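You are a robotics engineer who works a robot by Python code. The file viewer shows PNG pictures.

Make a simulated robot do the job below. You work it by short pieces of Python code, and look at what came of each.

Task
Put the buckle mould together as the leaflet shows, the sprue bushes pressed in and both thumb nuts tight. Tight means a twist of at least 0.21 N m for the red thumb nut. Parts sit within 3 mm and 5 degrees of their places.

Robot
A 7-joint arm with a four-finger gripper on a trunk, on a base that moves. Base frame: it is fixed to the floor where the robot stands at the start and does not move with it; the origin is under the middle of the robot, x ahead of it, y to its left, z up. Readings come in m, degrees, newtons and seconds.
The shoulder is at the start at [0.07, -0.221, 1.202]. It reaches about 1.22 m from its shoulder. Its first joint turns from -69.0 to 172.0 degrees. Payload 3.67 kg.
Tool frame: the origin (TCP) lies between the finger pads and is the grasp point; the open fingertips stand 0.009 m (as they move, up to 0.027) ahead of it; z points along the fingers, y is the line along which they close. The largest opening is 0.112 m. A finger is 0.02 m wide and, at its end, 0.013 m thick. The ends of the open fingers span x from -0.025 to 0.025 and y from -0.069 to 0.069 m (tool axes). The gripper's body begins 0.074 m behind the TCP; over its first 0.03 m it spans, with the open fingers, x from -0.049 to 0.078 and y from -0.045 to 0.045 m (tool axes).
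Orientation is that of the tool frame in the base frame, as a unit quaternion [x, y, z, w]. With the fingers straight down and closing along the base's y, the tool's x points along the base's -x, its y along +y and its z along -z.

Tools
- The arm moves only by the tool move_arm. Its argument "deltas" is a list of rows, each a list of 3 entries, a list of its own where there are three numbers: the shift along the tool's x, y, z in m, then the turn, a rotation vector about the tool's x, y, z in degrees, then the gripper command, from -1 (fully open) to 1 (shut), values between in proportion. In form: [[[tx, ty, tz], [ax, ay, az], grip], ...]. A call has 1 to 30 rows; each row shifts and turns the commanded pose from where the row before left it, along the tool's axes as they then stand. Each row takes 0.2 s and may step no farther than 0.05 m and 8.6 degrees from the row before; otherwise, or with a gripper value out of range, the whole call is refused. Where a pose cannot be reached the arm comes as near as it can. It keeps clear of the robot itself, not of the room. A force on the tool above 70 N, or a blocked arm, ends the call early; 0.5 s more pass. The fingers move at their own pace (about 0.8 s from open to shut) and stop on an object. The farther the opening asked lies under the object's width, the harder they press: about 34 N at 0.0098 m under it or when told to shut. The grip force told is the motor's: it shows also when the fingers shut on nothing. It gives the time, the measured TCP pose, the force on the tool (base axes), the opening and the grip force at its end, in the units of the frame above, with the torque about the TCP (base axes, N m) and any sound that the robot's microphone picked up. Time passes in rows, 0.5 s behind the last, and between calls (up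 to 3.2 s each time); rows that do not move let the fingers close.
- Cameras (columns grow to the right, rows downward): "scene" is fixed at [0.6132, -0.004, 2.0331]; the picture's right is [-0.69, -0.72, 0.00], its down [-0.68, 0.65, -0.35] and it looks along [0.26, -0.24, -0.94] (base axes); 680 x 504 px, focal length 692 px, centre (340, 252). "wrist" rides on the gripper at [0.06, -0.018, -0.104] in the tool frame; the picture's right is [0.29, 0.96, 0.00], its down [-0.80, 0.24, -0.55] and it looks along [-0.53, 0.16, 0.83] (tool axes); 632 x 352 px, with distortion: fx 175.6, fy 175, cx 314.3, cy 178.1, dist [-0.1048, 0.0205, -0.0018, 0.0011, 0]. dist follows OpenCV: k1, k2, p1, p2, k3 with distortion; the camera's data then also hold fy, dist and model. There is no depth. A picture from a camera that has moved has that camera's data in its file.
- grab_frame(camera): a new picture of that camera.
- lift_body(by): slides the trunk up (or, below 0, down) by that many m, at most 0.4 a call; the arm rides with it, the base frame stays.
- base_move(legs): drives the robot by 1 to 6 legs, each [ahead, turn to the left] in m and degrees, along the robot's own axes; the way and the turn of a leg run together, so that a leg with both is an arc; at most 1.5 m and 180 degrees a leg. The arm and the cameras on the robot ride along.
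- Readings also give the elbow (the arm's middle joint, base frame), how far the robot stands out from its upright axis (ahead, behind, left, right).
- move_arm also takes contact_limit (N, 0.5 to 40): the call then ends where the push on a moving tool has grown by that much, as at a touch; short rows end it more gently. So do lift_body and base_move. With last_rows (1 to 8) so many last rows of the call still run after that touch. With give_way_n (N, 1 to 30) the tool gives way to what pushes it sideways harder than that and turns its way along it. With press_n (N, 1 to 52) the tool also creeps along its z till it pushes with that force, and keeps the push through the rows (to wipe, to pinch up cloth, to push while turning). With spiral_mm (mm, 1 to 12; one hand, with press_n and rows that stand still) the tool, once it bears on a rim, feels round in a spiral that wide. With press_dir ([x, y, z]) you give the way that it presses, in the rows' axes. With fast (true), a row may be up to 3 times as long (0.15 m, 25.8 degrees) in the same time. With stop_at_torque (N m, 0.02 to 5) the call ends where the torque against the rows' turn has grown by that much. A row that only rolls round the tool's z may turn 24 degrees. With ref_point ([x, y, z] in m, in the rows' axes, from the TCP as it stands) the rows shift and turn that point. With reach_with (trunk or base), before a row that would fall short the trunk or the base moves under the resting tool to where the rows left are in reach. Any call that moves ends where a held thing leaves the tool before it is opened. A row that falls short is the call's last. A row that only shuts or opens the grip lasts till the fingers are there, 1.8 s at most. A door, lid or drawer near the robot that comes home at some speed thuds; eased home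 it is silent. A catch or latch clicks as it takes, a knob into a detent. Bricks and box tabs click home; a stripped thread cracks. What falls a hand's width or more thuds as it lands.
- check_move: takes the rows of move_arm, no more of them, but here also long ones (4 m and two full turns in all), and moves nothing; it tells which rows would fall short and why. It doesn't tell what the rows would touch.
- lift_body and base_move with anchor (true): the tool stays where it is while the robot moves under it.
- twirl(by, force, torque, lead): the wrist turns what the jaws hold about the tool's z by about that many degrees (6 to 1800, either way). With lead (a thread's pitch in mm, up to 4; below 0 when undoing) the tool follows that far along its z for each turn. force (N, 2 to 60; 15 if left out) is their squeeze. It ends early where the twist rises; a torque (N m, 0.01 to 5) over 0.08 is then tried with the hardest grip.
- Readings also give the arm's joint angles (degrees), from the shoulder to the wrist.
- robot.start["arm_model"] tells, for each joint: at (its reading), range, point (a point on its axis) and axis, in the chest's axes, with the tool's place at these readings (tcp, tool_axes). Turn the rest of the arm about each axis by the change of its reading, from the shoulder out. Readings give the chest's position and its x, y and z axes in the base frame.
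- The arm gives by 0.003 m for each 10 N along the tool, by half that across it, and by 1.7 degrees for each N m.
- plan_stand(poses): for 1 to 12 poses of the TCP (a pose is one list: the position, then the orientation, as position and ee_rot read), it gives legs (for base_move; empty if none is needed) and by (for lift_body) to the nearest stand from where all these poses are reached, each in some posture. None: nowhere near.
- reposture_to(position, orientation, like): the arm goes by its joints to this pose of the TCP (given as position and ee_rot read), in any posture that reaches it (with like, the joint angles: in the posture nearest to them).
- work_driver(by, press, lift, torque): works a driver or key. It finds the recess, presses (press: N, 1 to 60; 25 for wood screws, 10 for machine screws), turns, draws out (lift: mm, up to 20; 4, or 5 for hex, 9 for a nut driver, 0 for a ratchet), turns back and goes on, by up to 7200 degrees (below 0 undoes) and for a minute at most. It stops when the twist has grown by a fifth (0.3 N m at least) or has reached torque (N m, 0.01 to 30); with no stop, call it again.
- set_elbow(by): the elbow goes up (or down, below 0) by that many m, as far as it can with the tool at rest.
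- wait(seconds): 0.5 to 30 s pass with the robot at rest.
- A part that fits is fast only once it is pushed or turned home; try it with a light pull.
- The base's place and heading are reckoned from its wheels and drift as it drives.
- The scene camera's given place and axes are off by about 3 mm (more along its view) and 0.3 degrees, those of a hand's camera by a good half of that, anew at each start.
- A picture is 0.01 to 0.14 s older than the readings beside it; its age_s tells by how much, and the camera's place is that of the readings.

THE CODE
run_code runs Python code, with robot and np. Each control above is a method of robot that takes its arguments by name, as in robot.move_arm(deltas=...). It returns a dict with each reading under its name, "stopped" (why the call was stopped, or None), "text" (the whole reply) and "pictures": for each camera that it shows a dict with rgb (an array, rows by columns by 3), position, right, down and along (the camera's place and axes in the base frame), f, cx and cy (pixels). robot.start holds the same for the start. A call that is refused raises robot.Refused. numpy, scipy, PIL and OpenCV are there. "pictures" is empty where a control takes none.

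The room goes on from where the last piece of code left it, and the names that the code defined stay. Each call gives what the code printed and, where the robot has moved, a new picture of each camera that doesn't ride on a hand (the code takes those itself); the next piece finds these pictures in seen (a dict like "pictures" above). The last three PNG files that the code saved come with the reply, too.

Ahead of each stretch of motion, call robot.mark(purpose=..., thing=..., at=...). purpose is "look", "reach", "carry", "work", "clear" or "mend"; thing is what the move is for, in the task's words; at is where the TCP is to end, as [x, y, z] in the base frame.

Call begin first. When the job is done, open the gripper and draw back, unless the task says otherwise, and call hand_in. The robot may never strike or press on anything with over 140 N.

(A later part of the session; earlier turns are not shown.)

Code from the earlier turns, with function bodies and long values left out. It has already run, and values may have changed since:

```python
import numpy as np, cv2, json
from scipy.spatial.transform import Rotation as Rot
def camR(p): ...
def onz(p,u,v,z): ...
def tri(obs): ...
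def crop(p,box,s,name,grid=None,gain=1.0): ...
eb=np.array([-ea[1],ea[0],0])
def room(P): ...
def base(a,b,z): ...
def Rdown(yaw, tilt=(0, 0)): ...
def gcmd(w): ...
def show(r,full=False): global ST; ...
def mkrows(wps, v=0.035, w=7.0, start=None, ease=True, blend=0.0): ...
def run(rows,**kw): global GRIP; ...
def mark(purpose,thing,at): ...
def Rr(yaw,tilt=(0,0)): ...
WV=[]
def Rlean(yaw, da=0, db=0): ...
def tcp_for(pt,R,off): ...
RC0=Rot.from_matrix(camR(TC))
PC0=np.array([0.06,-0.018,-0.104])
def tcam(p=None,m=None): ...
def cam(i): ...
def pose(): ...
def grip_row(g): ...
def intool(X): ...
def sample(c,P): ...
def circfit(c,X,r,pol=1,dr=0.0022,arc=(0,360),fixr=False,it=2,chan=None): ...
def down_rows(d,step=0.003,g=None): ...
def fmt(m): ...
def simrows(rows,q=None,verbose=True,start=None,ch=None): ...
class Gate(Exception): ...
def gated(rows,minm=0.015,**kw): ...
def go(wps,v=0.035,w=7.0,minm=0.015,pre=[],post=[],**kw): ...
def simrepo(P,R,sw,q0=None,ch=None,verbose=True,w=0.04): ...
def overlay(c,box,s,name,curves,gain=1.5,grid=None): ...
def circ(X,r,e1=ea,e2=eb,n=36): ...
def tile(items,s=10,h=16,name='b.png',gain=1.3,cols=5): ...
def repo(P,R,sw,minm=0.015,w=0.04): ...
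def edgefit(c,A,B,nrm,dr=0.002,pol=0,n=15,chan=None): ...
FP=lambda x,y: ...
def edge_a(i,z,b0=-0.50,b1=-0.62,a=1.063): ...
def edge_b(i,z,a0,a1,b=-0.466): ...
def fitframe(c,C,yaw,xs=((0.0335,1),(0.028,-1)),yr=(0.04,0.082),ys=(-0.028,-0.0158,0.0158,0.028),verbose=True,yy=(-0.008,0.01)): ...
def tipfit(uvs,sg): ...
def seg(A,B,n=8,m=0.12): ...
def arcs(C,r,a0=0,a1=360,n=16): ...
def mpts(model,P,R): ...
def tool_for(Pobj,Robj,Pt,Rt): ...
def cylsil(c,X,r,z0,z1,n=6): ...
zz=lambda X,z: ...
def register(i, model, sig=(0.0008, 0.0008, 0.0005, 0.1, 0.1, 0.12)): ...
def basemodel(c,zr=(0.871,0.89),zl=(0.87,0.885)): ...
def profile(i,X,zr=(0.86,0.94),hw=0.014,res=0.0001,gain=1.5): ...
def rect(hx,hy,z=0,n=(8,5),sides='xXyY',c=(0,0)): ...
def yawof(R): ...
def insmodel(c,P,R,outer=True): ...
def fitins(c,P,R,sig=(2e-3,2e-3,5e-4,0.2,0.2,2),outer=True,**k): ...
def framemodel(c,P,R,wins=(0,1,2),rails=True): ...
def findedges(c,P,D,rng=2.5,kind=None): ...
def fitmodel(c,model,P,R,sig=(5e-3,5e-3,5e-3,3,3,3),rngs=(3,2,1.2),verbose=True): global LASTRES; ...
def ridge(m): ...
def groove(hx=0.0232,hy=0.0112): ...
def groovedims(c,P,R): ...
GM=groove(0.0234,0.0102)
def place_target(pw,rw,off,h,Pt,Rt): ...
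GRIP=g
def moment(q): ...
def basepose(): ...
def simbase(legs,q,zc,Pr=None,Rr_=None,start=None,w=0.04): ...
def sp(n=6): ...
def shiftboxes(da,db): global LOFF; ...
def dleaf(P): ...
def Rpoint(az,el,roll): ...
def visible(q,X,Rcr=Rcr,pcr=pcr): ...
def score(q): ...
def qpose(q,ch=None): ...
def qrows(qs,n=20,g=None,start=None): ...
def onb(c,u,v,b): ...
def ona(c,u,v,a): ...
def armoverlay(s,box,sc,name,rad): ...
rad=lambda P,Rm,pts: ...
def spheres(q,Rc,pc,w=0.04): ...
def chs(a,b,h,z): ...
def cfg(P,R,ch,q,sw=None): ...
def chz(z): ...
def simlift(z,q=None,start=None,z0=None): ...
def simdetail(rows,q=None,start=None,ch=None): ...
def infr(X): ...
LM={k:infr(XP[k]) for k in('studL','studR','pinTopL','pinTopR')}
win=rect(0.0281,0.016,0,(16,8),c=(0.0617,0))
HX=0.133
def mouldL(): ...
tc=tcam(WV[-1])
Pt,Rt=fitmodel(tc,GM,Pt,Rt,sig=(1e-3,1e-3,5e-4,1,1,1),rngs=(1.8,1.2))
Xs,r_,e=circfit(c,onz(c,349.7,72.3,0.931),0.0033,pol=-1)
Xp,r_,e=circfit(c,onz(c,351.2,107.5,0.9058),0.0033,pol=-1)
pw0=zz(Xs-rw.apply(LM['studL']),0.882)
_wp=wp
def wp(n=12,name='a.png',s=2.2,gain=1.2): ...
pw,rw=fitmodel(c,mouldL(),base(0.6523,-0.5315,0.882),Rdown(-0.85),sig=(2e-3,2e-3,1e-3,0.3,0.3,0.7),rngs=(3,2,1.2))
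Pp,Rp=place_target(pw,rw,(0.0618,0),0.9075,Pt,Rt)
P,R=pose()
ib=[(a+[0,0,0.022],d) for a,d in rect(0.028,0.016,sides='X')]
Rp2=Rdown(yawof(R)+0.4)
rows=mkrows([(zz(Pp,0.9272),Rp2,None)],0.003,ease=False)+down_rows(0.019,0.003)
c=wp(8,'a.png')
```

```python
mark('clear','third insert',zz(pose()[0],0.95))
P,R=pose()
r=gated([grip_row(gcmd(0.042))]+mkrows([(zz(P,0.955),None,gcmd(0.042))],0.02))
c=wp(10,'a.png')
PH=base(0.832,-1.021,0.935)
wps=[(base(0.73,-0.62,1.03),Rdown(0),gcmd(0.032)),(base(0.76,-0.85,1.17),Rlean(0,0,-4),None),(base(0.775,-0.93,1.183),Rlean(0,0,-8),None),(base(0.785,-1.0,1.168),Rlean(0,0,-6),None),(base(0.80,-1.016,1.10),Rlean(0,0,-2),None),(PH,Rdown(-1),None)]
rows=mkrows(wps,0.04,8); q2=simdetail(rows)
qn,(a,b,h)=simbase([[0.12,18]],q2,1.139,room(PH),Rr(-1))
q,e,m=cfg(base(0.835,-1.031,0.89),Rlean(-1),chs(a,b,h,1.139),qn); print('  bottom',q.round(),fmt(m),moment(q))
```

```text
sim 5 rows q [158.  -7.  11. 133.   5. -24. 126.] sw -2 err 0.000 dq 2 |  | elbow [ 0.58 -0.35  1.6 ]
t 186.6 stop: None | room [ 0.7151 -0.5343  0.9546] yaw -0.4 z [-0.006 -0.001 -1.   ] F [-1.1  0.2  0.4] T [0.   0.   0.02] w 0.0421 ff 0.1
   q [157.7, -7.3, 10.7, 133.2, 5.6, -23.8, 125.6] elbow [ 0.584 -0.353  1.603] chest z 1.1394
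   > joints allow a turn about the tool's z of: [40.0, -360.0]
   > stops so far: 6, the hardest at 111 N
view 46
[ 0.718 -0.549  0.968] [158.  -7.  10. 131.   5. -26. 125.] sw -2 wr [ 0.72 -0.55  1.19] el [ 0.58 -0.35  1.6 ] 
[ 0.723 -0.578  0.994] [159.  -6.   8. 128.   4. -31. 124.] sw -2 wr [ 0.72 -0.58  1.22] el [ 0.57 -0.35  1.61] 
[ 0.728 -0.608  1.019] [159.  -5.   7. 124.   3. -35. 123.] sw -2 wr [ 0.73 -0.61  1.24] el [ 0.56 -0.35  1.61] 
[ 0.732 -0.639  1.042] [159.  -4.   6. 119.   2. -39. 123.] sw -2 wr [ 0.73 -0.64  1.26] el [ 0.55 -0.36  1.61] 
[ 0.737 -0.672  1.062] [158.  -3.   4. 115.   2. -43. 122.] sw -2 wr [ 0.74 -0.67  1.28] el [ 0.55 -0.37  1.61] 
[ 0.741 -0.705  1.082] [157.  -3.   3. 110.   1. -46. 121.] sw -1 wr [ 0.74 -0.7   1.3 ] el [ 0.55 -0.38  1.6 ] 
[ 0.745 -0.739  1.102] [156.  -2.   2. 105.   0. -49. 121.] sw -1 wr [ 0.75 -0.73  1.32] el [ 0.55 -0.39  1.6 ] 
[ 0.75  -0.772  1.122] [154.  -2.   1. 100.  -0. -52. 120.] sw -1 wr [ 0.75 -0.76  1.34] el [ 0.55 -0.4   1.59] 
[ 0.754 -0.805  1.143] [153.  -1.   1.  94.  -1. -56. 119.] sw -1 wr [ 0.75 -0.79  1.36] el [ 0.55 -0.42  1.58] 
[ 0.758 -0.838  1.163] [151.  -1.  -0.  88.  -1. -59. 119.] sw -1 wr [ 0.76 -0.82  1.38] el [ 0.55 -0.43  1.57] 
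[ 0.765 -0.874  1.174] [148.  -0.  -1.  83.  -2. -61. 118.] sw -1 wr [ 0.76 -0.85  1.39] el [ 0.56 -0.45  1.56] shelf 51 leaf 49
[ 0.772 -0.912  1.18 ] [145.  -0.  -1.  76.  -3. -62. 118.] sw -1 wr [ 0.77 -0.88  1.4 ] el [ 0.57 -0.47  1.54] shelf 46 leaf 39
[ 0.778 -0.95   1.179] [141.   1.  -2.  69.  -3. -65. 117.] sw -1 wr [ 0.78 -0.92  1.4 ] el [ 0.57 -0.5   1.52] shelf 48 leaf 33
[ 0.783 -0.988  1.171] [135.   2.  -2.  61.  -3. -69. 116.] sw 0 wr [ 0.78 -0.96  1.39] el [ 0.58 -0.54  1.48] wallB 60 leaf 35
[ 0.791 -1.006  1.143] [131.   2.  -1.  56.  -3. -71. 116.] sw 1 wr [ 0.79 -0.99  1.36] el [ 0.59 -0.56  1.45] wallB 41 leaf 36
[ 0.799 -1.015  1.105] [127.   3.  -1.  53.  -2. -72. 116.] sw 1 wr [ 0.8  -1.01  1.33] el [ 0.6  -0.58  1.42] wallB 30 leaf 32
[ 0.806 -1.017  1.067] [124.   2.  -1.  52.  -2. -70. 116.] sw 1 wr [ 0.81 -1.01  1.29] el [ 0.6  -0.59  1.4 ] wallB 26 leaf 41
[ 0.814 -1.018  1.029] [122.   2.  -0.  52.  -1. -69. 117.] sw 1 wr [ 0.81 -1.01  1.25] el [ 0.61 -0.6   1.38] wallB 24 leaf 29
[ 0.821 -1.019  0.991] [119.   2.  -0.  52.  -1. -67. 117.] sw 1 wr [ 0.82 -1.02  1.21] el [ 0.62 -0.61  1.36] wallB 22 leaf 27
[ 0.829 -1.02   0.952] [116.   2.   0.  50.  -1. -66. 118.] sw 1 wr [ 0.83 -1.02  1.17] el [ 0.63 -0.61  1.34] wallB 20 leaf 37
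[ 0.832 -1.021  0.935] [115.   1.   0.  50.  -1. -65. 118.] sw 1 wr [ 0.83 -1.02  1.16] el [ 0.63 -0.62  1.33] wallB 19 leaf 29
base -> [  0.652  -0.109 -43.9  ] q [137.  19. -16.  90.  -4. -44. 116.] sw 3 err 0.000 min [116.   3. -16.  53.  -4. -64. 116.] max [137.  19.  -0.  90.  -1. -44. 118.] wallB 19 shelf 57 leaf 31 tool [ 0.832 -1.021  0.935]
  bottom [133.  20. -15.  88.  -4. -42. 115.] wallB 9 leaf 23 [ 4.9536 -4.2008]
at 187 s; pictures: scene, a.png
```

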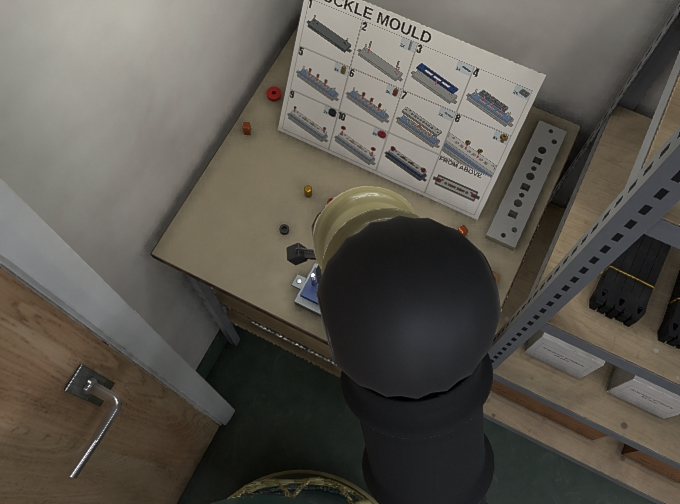

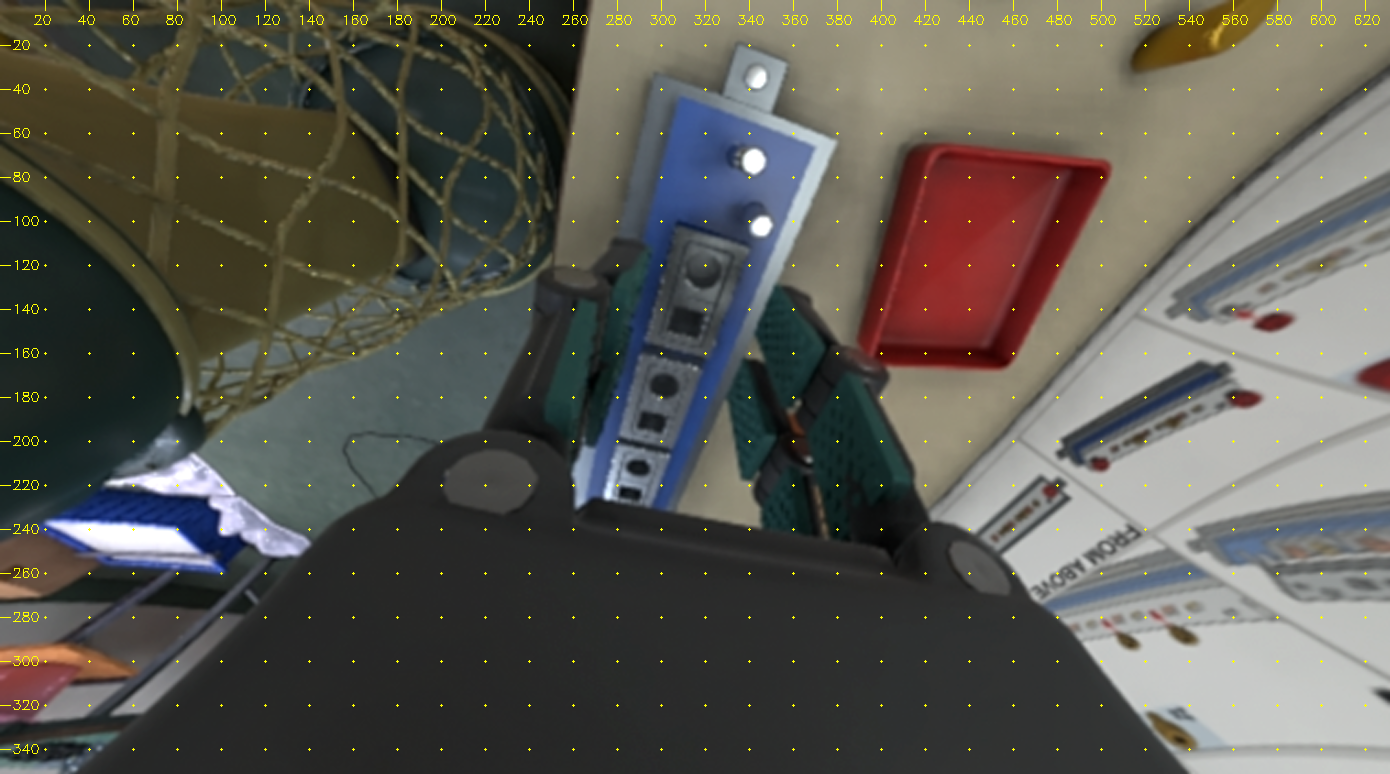

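```python
c=cam(46)
pw,rw=fitmodel(c,mouldL(),base(0.652,-0.532,0.882),Rdown(-0.8),sig=(2e-3,2e-3,1e-3,0.3,0.3,0.7),rngs=(3,2,1.2)); print(room(pw),yawof(rw))
INS={}
for k,x in(('L',0.0618),('M',0),('R',-0.0618)):
    p_,r_=fitmodel(c,GM,pw+rw.apply([x,0,-0.008]),rw,sig=(1e-3,1e-3,3e-4,0.1,0.1,0.5),rngs=(1.8,1.2)); INS[k]=rw.inv().apply(p_-pw); print(k,(INS[k]*1e3).round(2),round(yawof(r_)-yawof(rw),2))
c=cam(42); crop(c,(265,170,325,235),14,'a.png',5,2)
for uv in [(296,2),(274,120),(405,2),(354,125)]: print(uv,room(onz(c,*uv,0.848)).round(4))
c=cam(40); crop(c,(265,170,325,235),14,'b.png',5,2)
```

```text
fit d mm [0.06 0.55 0.73] deg [-0.29  0.51  0.01] n 54 / 54 med px 0.27
[ 0.6521 -0.5326  0.8813] -0.8119371326627531
fit d mm [-0.34  0.47 -0.03] deg [-0.    0.   -0.15] n 29 / 31 med px 0.09
L [61.46  0.47 -8.03] 0.15
fit d mm [-1.09 -0.13 -0.12] deg [-0.   -0.    0.01] n 23 / 31 med px 0.10
M [-1.09 -0.13 -8.12] -0.01
fit d mm [-1.96  0.02 -0.25] deg [-0.   -0.01  0.01] n 28 / 31 med px 0.13
R [-63.76   0.02  -8.25] -0.01
(296, 2) [ 0.6605 -1.0684  0.848 ]
(274, 120) [ 0.7654 -1.067   0.848 ]
(405, 2) [ 0.6326 -0.9807  0.848 ]
(354, 125) [ 0.7455 -0.9809  0.848 ]
at 187 s; pictures: a.png, b.png
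```

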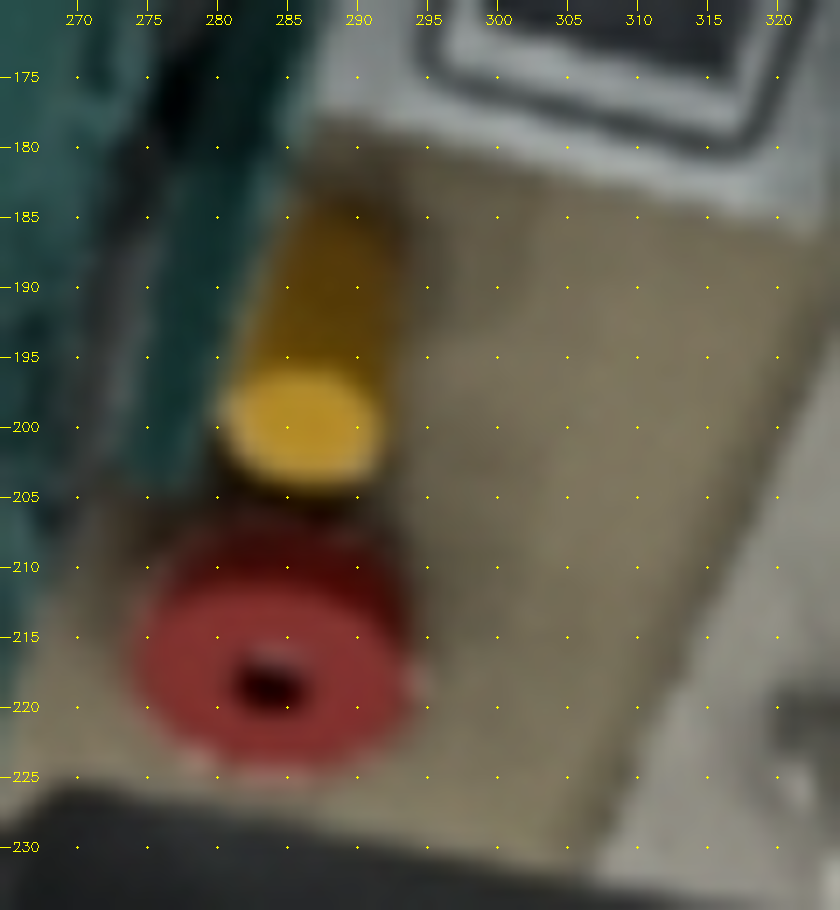

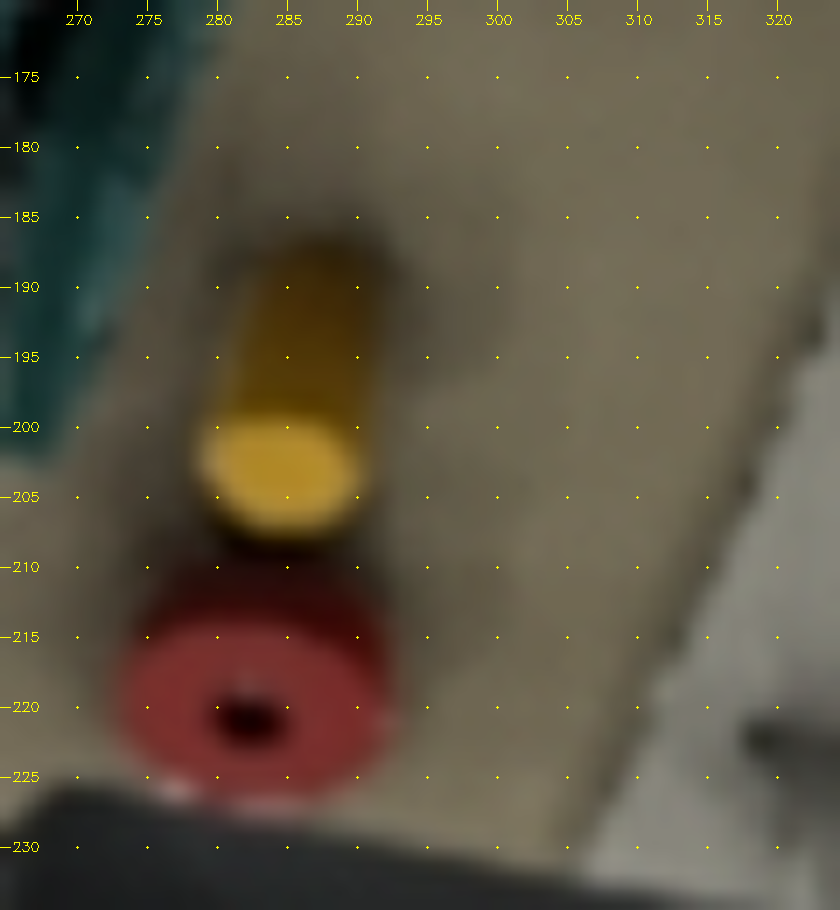

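```python
for i,top,foot,nt in((40,(284.4,203.3),(287.3,186.5),(282.6,220.6)),(42,(286.2,199.9),(288.7,183.2),(283.9,217.8))):
    c=cam(i); F=room(onz(c,*foot,0.848)); ax=F[0]+0.007; T=ona(c,*top,ax); print(i,'foot',F.round(4),'top',T.round(4),[room(onz(c,*nt,z)).round(4).tolist() for z in(0.858,0.862)])
X,e=tri([(cam(38),306.6,146.0),(cam(39),284.6,205.4)]); print(room(X),e)
X,e=tri([(cam(38),303.9,161.2),(cam(39),282.6,222.6)]); print(room(X),e)
```

```text
40 foot [ 0.8413 -1.0304  0.848 ] top [ 0.8483 -1.0294  0.8744] [[0.899, -1.0245, 0.858], [0.8945, -1.0248, 0.862]]
42 foot [ 0.844  -1.0334  0.848 ] top [ 0.851  -1.0319  0.8742] [[0.9012, -1.0276, 0.858], [0.8968, -1.0279, 0.862]]
[ 0.8494 -1.03    0.8774] [array([-0., -0.]), array([ 0.1, -0. ])]
[ 0.8977 -1.026   0.8637] [array([0.1, 0. ]), array([-0.1,  0. ])]
at 187 s; pictures: none, as the robot has not moved
```

```python
PH=base(0.834,-1.022,0.933)
mark('reach','brass round core',base(0.836,-1.031,0.892))
wps=[(base(0.73,-0.62,1.03),Rdown(0),gcmd(0.032)),(base(0.76,-0.85,1.17),Rlean(0,0,-4),None),(base(0.775,-0.93,1.183),Rlean(0,0,-8),None),(base(0.785,-1.0,1.168),Rlean(0,0,-6),None),(base(0.80,-1.017,1.10),Rlean(0,0,-2),None),(PH,Rdown(-1),None)]
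r=go(wps,0.04,8)
r=show(robot.base_move(legs=[[0.115,17]],anchor=True)); print(basepose())
c=wp(12,'a.png',gain=1.7)
```

```text
sim 21 rows q [115.   1.   0.  49.  -1. -65. 118.] sw 1 err 0.000 dq 9 | wallB 18 shelf 46 leaf 27 | elbow [ 0.63 -0.62  1.32]
t 191.3 stop: None | room [ 0.8337 -1.0244  0.9341] yaw -1.3 z [-0.001 -0.008 -1.   ] F [-1.1 -0.   0.3] T [-0.03  0.    0.  ] w 0.032 ff 0.0
   q [114.5, 1.3, -0.1, 49.1, -0.8, -65.2, 117.9] elbow [ 0.633 -0.621  1.322] chest z 1.1393
   > joints allow a turn about the tool's z of: [60.0, -310.0]
   > stops so far: 6, the hardest at 111 N
t 194.6 stop: None | room [ 0.8232 -1.0243  0.9335] yaw -1.2 z [ 0.004 -0.003 -1.   ] F [0.2 0.8 0.8] T [0.03 0.02 0.03] w 0.032 ff 0.1
   q [136.0, 17.4, -14.0, 88.5, -3.2, -44.6, 115.6] elbow [ 0.674 -0.69   1.47 ] chest z 1.1394
   > stops so far: 6, the hardest at 111 N
(np.float64(0.6433609882959669), np.float64(-0.10470209519793154), -45.7)
view 47
at 195 s; pictures: scene, a.png
```

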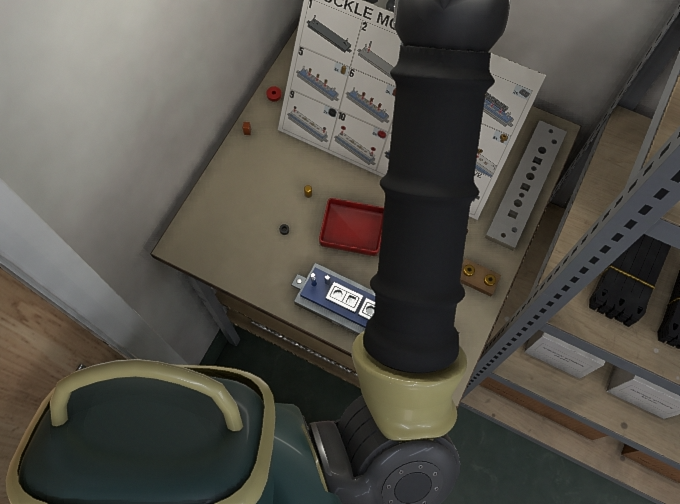

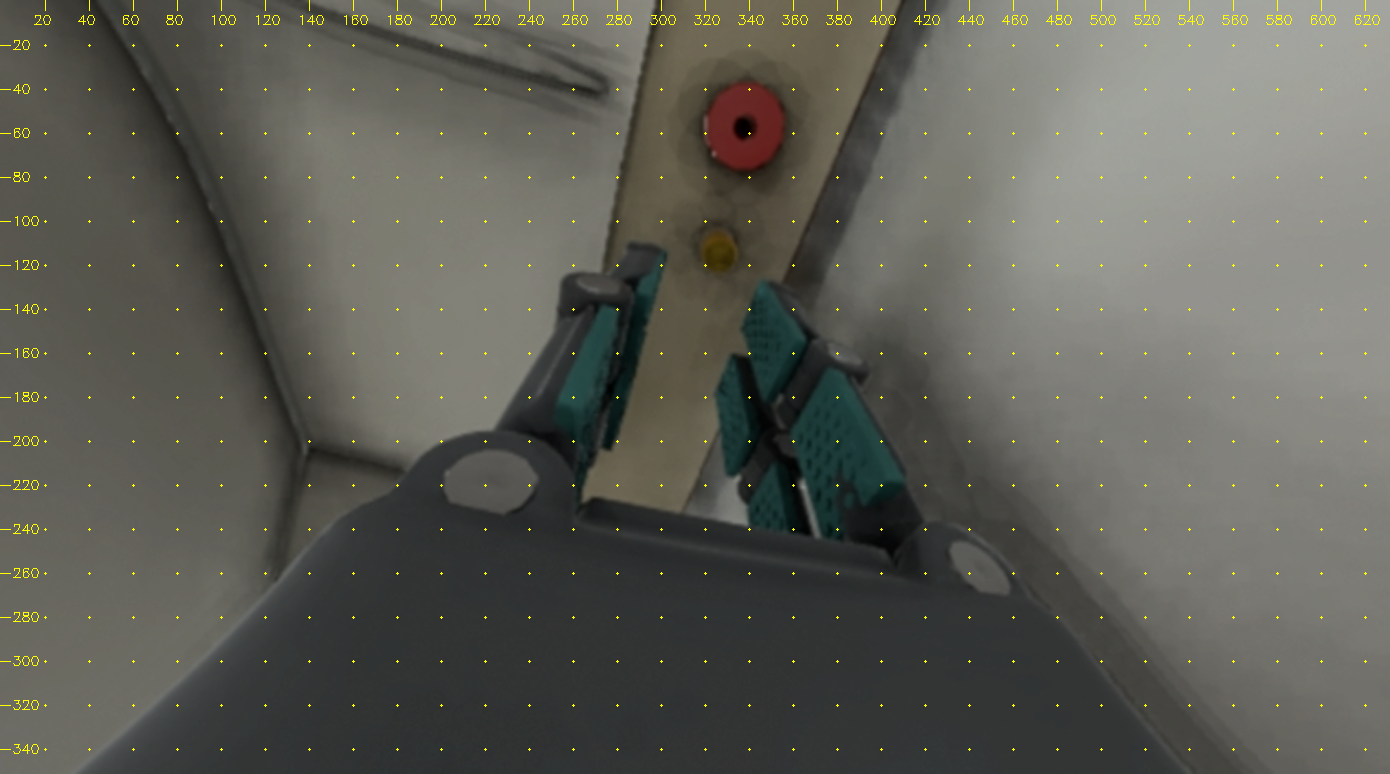

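```python
c=cam(47); CH=(1,0.3,-1.3)
X,r_,e=circfit(c,onz(c,326,114.5,0.875),0.0065,pol=-1,chan=CH); print(room(X),r_,e)
Xn,rn,e=circfit(c,onz(c,337.5,57,0.863),0.015,pol=-1,chan=(1,-1,0)); print(room(Xn),rn,e)
for uv in [(410,2),(355,122)]: print(uv,room(onz(c,*uv,0.848)).round(4))
overlay(c,(305,90,350,135),18,'a.png',[(c,circ(X,r_),(255,0,0)),(c,circ(zz(X,0.848),r_),(0,255,0))],gain=3)
print(room(c['position']))
```

```text
[ 0.8458 -1.0291  0.875 ] 0.007429629732826583 0.0001926639255228372
[ 0.8918 -1.0257  0.863 ] 0.014785245709261357 9.929960250685925e-05
(410, 2) [ 0.949  -1.0708  0.848 ]
(355, 122) [ 0.8413 -1.0643  0.848 ]
[ 0.8802 -1.0076  1.0351]
at 195 s; pictures: a.png
```

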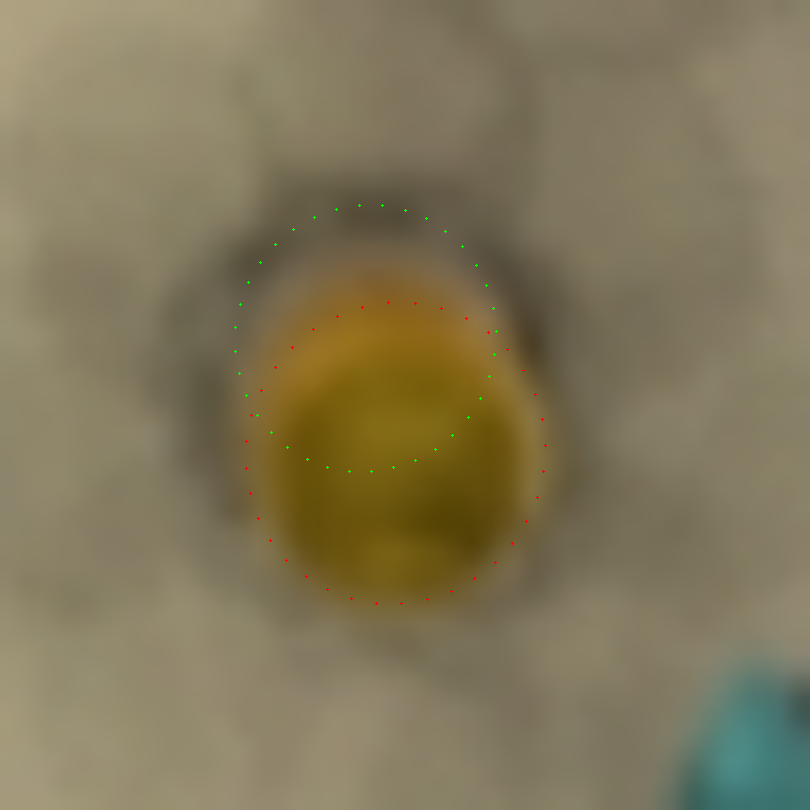

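```python
XA=onz(c,326.7,116.2,0.875); print(room(XA))
Rg=Rdown(-1); Pg=zz(tcp_for(XA,Rg,[0.015,0,0]),0.8925)
mark('reach','brass round core',Pg)
r=go([(zz(Pg,0.912),Rg,None),(Pg,Rg,None)],0.012,5,minm=0.004,contact_limit=8)
assert not r['stopped']
r=run([grip_row(gcmd(0.018)),grip_row(gcmd(0.009)),grip_row(gcmd(0.009))])
c=wp(12,None); crop(c,(270,85,370,185),9,'a.png',10,2.2)
```

```text
[ 0.8448 -1.0296  0.875 ]
sim 5 rows q [132.  18. -13.  87.  -3. -43. 116.] sw 2 err 0.000 dq 1 | wallB 10 leaf 22 | elbow [ 0.69 -0.71  1.44]
t 197.2 stop: None | room [ 0.8288 -1.031   0.8935] yaw -1.2 z [ 0.004 -0.003 -1.   ] F [-0.4 -0.4 -0.6] T [ 0.    0.01 -0.05] w 0.032 ff 0.0
   q [132.2, 17.7, -13.3, 87.1, -2.4, -42.4, 115.2] elbow [ 0.688 -0.708  1.445] chest z 1.1394
   > joints allow a turn about the tool's z of: [100.0, -330.0]
   > stops so far: 6, the hardest at 111 N
t 198.3 stop: None | room [ 0.8288 -1.0308  0.8932] yaw -1.2 z [ 0.004 -0.003 -1.   ] F [ 0.4  0.5 -0.2] T [-0.03  0.03  0.05] w 0.0148 ff 20.6
   q [132.2, 17.7, -13.2, 87.1, -2.4, -42.5, 115.2] elbow [ 0.688 -0.708  1.445] chest z 1.1394
   > mean force: [0.32, 0.02, -0.11]
   > joints allow a turn about the tool's z of: [100.0, -330.0]
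   > stops so far: 6, the hardest at 111 N
view 48
at 198 s; pictures: scene, a.png
```

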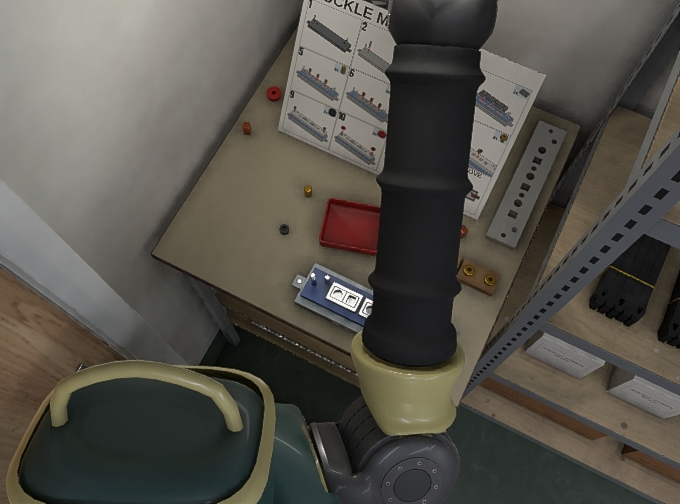

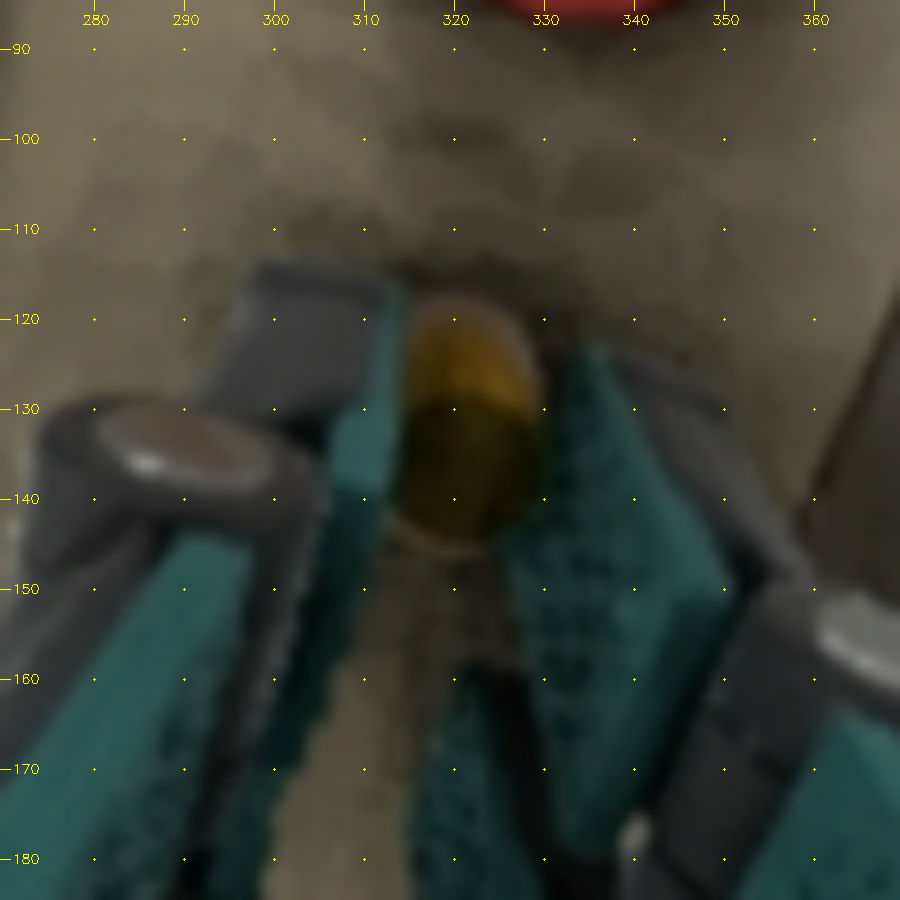

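```python
tc=tcam(WV[48]); EX=np.array([1.,0,0]); EY=np.array([0,1.,0])
def tcirc(x,y,z,r,n=36): return circ(np.array([x,y,z]),r,EX,EY,n)
for z in(0.015,0.018,0.021): print(z,onz(tc,321.0,137.0,z),onz(tc,319.5,145.8,z))
print('foot',onz(tc,321.5,117.3,0.0452))
overlay(tc,(300,108,345,153),20,'a.png',[(tc,tcirc(0.0152,0,0.018,0.0074),(255,0,0)),(tc,tcirc(0.0152,0,0.0452,0.0074),(0,255,0))],gain=3.2)
```

```text
0.015 [ 0.0157 -0.0002  0.015 ] [0.0091 0.0008 0.015 ]
0.018 [0.0146 0.0002 0.018 ] [0.0078 0.0012 0.018 ]
0.021 [0.0136 0.0007 0.021 ] [0.0066 0.0017 0.021 ]
foot [ 0.0216 -0.0007  0.0452]
at 198 s; pictures: a.png
```

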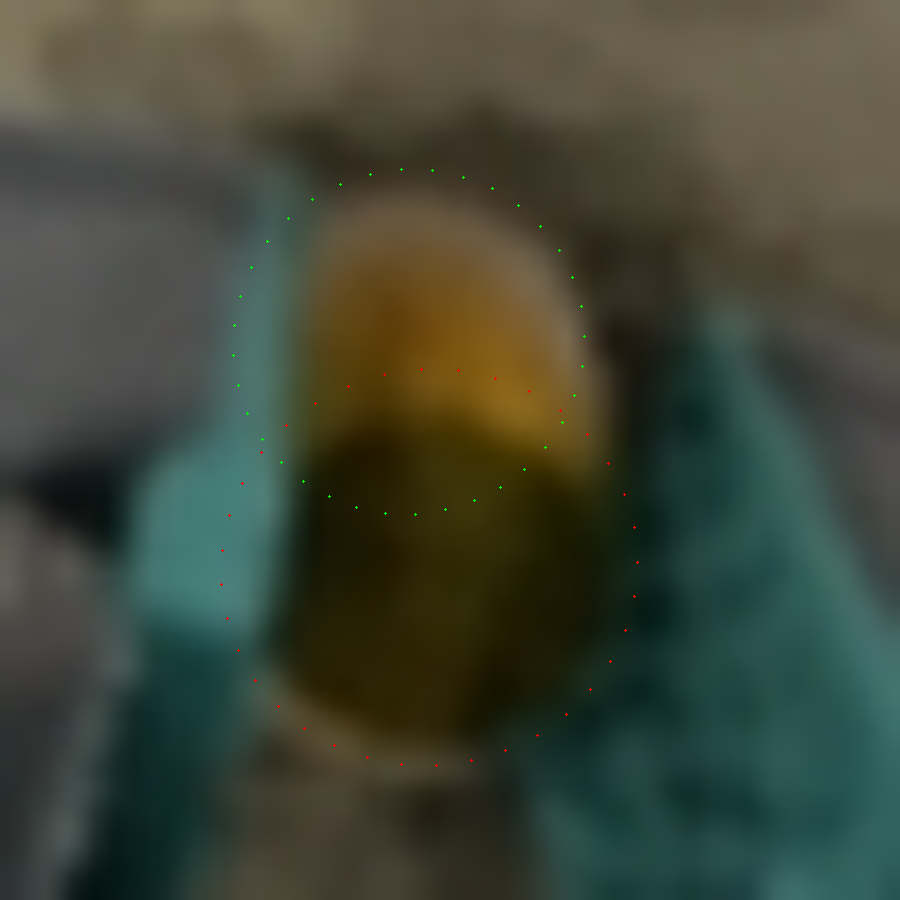

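```python
CO=np.array([0.0147,0.0001,0.045])
HL=pw+rw.apply([0.0742,0.0003,0]); R0=Rdown(-0.8); PHL=zz(tcp_for(HL,R0,[CO[0],CO[1],0]),0.944)
mark('carry','brass round core',zz(PHL,0.92))
P,R=pose()
r=go([(zz(P,0.905)+0.003*eb,None,None),(base(0.825,-1.021,0.935),Rdown(-1),None)],0.02,minm=0.004)
r=show(robot.base_move(legs=[[-0.115,-17]],anchor=True)); print(basepose()); assert not r['stopped']
wps=[(base(0.80,-1.016,1.11),Rlean(0,0,-2),None),(base(0.785,-1.0,1.19),Rlean(0,0,-6),None),(base(0.775,-0.93,1.20),Rlean(0,0,-8),None),(base(0.76,-0.85,1.18),Rlean(0,0,-4),None),(base(0.72,-0.57,0.99),R0,None),(PHL,R0,None)]
r=go(wps,[0.04,0.04,0.04,0.04,0.04,0.025],8,minm=0.012)
c=wp(12,'a.png')
```

```text
sim 4 rows q [136.  17. -14.  89.  -3. -45. 115.] sw 2 err 0.000 dq 1 | wallB 12 leaf 26 | elbow [ 0.68 -0.69  1.47]
t 199.6 stop: None | room [ 0.8269 -1.0197  0.9353] yaw -0.7 z [-0.008 -0.001 -1.   ] F [ 1.  -0.7  0.2] T [-0.01  0.05  0.01] w 0.0148 ff 20.2
   q [136.0, 16.7, -14.2, 88.6, -2.9, -45.2, 115.3] elbow [ 0.677 -0.686  1.472] chest z 1.1393
   > joints allow a turn about the tool's z of: [100.0, -330.0]
   > stops so far: 6, the hardest at 111 N
t 202.9 stop: None | room [ 0.8272 -1.0202  0.9359] yaw -1.1 z [ 0.001  0.004 -1.   ] F [0.  0.4 0.6] T [ 0.02 -0.01  0.01] w 0.0148 ff 20.2
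   q [114.7, 1.2, 0.2, 49.0, -0.7, -65.8, 117.5] elbow [ 0.627 -0.614  1.321] chest z 1.1378
   > stops so far: 6, the hardest at 111 N
(np.float64(0.574417876340333), np.float64(-0.013950030131218415), -62.900000000000006)
sim 23 rows q [156.  -7.  11. 133.   6. -23. 125.] sw -2 err 0.000 dq 9 | wallB 20 shelf 42 leaf 28 | elbow [ 0.59 -0.36  1.59]
t 208.5 stop: None | room [ 0.7091 -0.5332  0.9419] yaw -0.8 z [ 0.002 -0.    -1.   ] F [ 0.3 -0.1  0. ] T [ 0.02 -0.01  0.02] w 0.0148 ff 20.0
   q [156.3, -6.9, 10.4, 133.4, 5.8, -22.1, 124.9] elbow [ 0.585 -0.356  1.596] chest z 1.1375
   > joints allow a turn about the tool's z of: [40.0, -360.0]
   > stops so far: 6, the hardest at 111 N
view 49
at 209 s; pictures: scene, a.png
```

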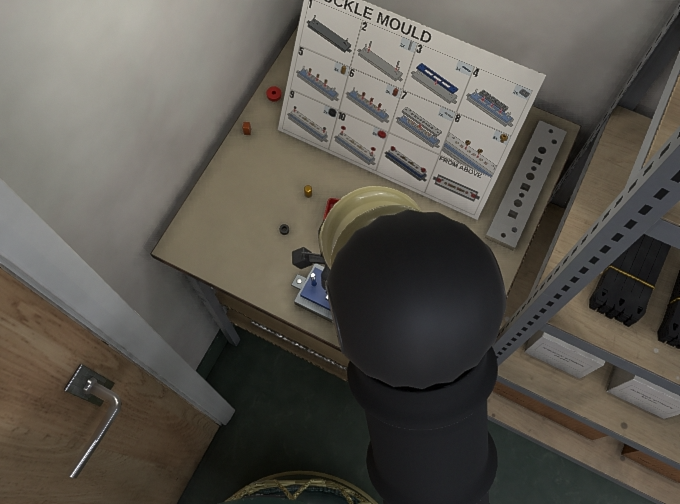

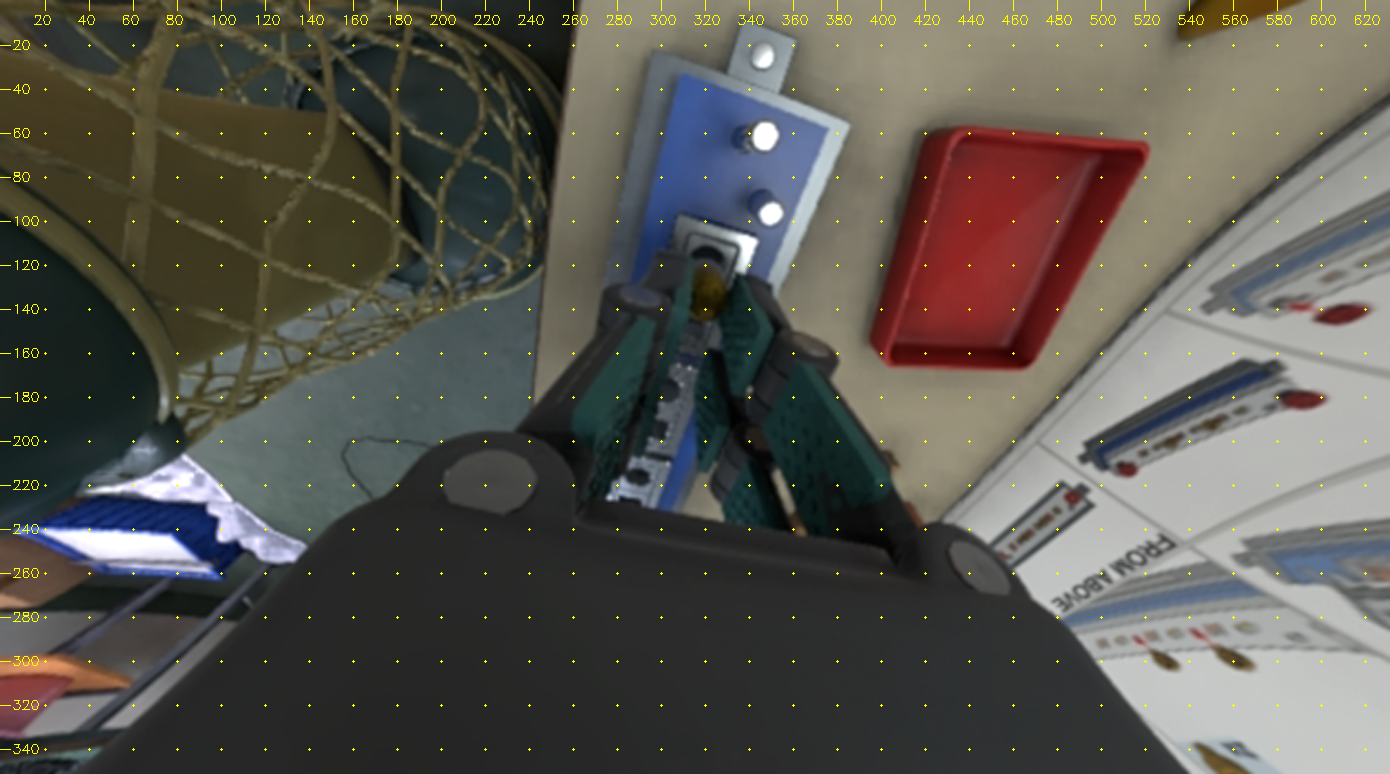

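```python
t41=tcam(WV[41]); p41,r41=fitmodel(t41,GM,Pt,Rt,sig=(1e-3,1e-3,5e-4,1,1,1),rngs=(1.8,1.2))
for rr_ in(0.0075,0.0078,0.008):
    ph,rh=fitmodel(t41,arcs([0,0,0],rr_,n=24),p41+r41.apply([0.0125,0,0]),r41,sig=(1e-3,1e-3,1e-6,1e-3,1e-3,1e-3),rngs=(1.5,1.2)); print(rr_,r41.inv().apply(ph-p41)*1e3,np.nanmean(LASTRES))
for h in(0.0072,0.0075,0.0078):
    ph,rh=fitmodel(t41,rect(h,h,n=(5,5)),p41+r41.apply([-0.0125,0,0]),r41,sig=(1e-3,1e-3,1e-6,1e-3,1e-3,1),rngs=(1.5,1.2)); print(h,r41.inv().apply(ph-p41)*1e3,LASTRES.round(1))
c=cam(49); tc=tcam(WV[49])
Xs,r_,e=circfit(c,onz(c,346.5,61.3,0.931),0.0032,pol=-1); pw0=zz(Xs-rw.apply(LM['studL']),0.882)
mm=seg([HX,-0.028,0],[HX,0.028,0],10)+seg([0.075,-0.028,0],[HX,-0.028,0],8)+seg([0.075,0.028,0],[HX,0.028,0],8)+arcs(LM['studL'],0.00307,n=10)+arcs(LM['pinTopL'],0.00345,n=10)
pw,rw=fitmodel(c,mm,pw0,Rdown(-0.8),sig=(2e-3,2e-3,1e-3,0.3,0.3,0.7),rngs=(2.5,1.8,1.2)); print(room(pw),yawof(rw))
pI=pw+rw.apply(INS['L'])
overlay(c,(295,88,355,148),15,'a.png',[(c,mpts(GM,pI,rw),(255,0,0)),(c,mpts(arcs([0.0125,0,0],0.0078,n=30),pI,rw),(0,255,255)),(tc,tcirc(0.0147,0.0001,0.018,0.0072),(255,255,0)),(tc,tcirc(0.0147,0.0001,0.045,0.0072),(0,255,0))],gain=1.8)
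```

```text
fit d mm [0.   0.03 0.02] deg [-0.05  0.09  0.01] n 31 / 31 med px 0.02
fit d mm [ 0.11 -0.1  -0.  ] deg [-0. -0. -0.] n 22 / 24 med px 0.31
0.0075 [12.6111 -0.0982 -0.    ] 0.2213444031177471
fit d mm [0.14 0.08 0.  ] deg [ 0.  0. -0.] n 20 / 24 med px 0.13
0.0078 [12.6413  0.0791  0.    ] -0.05199911567295472
fit d mm [0.09 0.24 0.  ] deg [0. 0. 0.] n 19 / 24 med px 0.28
0.008 [12.5928  0.2383  0.    ] -0.2909827799625676
fit d mm [-0.01 -0.11 -0.  ] deg [-0.    0.    0.03] n 20 / 20 med px 0.55
0.0072 [-12.5138  -0.1149  -0.    ] [ 0.6  0.4  0.1  0.1  0.3 -0.9 -0.6 -0.5 -0.7 -0.9  0.6  0.8  0.7  0.7
  0.9 -0.1 -0.2 -0.4 -0.3 -0.1]
fit d mm [-0.45  0.04 -0.  ] deg [-0.    0.    0.08] n 15 / 20 med px 0.12
0.0075 [-12.9508   0.0418  -0.    ] [ 0.4  0.4 -0.  -0.   0.2 -0.4 -0.  -0.  -0.  -0.3  nan  nan  nan  nan
  nan  0.1 -0.  -0.2 -0.1  0.2]
fit d mm [-0.78  0.03  0.  ] deg [0.   0.   0.16] n 14 / 20 med px 0.22
0.0078 [-13.2778   0.0343   0.    ] [-0.1  0.1 -0.4 -0.4 -0.2  nan  0.2  0.3  0.3 -0.   nan  nan  nan  nan
  nan  0.   0.  -0.2 -0.2  0.3]
fit d mm [ 0.14 -0.14  0.79] deg [-0.32  0.63  0.11] n 46 / 46 med px 0.25
[ 0.6526 -0.5314  0.8812] -0.9080976897605303
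at 209 s; pictures: a.png
```

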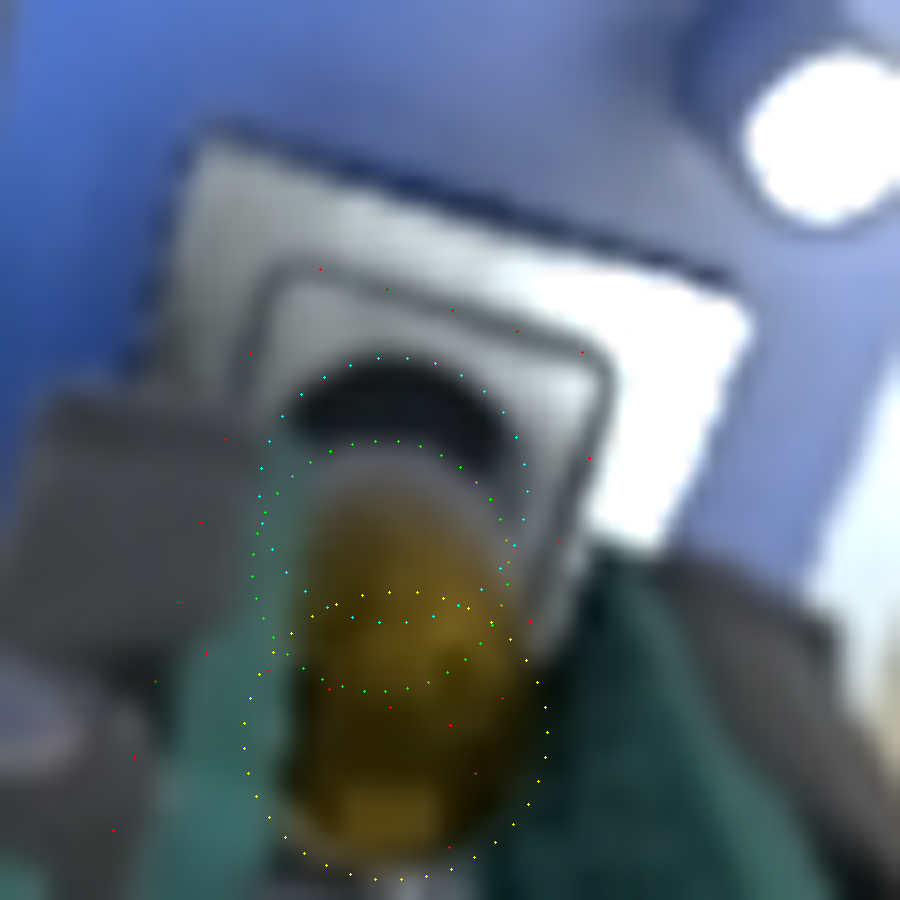

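```python
def nearend(sg=1,hole='round'):
    m=ridge(seg([sg*0.0234,-0.0102,0],[sg*0.0234,0.0102,0],7,0.15)+seg([sg*0.0205,0.0102*sg,0],[sg*0.010,0.0102*sg,0],5,0)+seg([sg*0.0205,-0.0102*sg,0],[sg*0.017,-0.0102*sg,0],2,0))
    if hole=='round': m+=arcs([sg*0.0125,0,0],0.00775,-40+(0 if sg>0 else 180),65+(0 if sg>0 else 180),8)
    return m
pI2,rI2=fitmodel(c,nearend(),pI,rw,sig=(5e-4,5e-4,2e-4,0.05,0.05,0.3),rngs=(1.5,1.2)); print(LASTRES.round(1))
H=pI2+rI2.apply([0.01255,0,0]); P,R=pose(); print('hole',room(H),'in tool',intool(H))
Rn=Rdown(yawof(R)); Pp=zz(tcp_for(H,Rn,[CO[0],CO[1],0]),0.9385); print('shift',room(Pp-P)*1e3)
mark('carry','brass round core',zz(Pp,0.92))
rows=mkrows([(Pp,Rn,None)],0.003,ease=False)+[grip_row(GRIP)]+down_rows(0.0215,0.0025)
r=gated(rows,contact_limit=8)
c=wp(10,None); crop(c,(270,85,370,185),9,'a.png',10,1.6)
```

```text
fit d mm [ 0.06 -0.12  0.01] deg [ 0.   -0.   -0.02] n 22 / 22 med px 0.10
[-0.2 -0.2 -0.1  0.  -0.1  0.   0.  -0.  -0.  -0.  -0.1 -0.3 -0.   0.1
  0.   0.1  0.1  0.1  0.   0.1  0.1  0.2]
hole [ 0.7266 -0.5329  0.89  ] in tool [0.0172 0.0002 0.0525]
shift [ 2.6178 -0.0667 -3.9965]
sim 12 rows q [153.  -8.  10. 133.   6. -19. 125.] sw -2 err 0.000 dq 0 |  | elbow [ 0.6  -0.38  1.58]
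t 211.6 stop: stopped in row 12: the force on the tool changed by as much as was asked; the commanded pose now lies on the row's line, as far along as the tool got | room [ 0.7116 -0.5324  0.9201] yaw -0.8 z [ 0.004 -0.001 -1.   ] F [0.4 0.8 0.5] T [ 0.02 -0.03 -0.01] w 0.0148 ff 20.6
   q [153.4, -7.5, 10.4, 133.2, 6.4, -19.3, 124.6] elbow [ 0.598 -0.375  1.581] chest z 1.1374
   > joints allow a turn about the tool's z of: [40.0, -360.0]
   > stops so far: 6, the hardest at 111 N
   > stopped in row 12: the force on the tool changed by as much as was asked; the commanded pose now lies on the row's line, as far along as the tool got
view 50
at 212 s; pictures: scene, a.png
```

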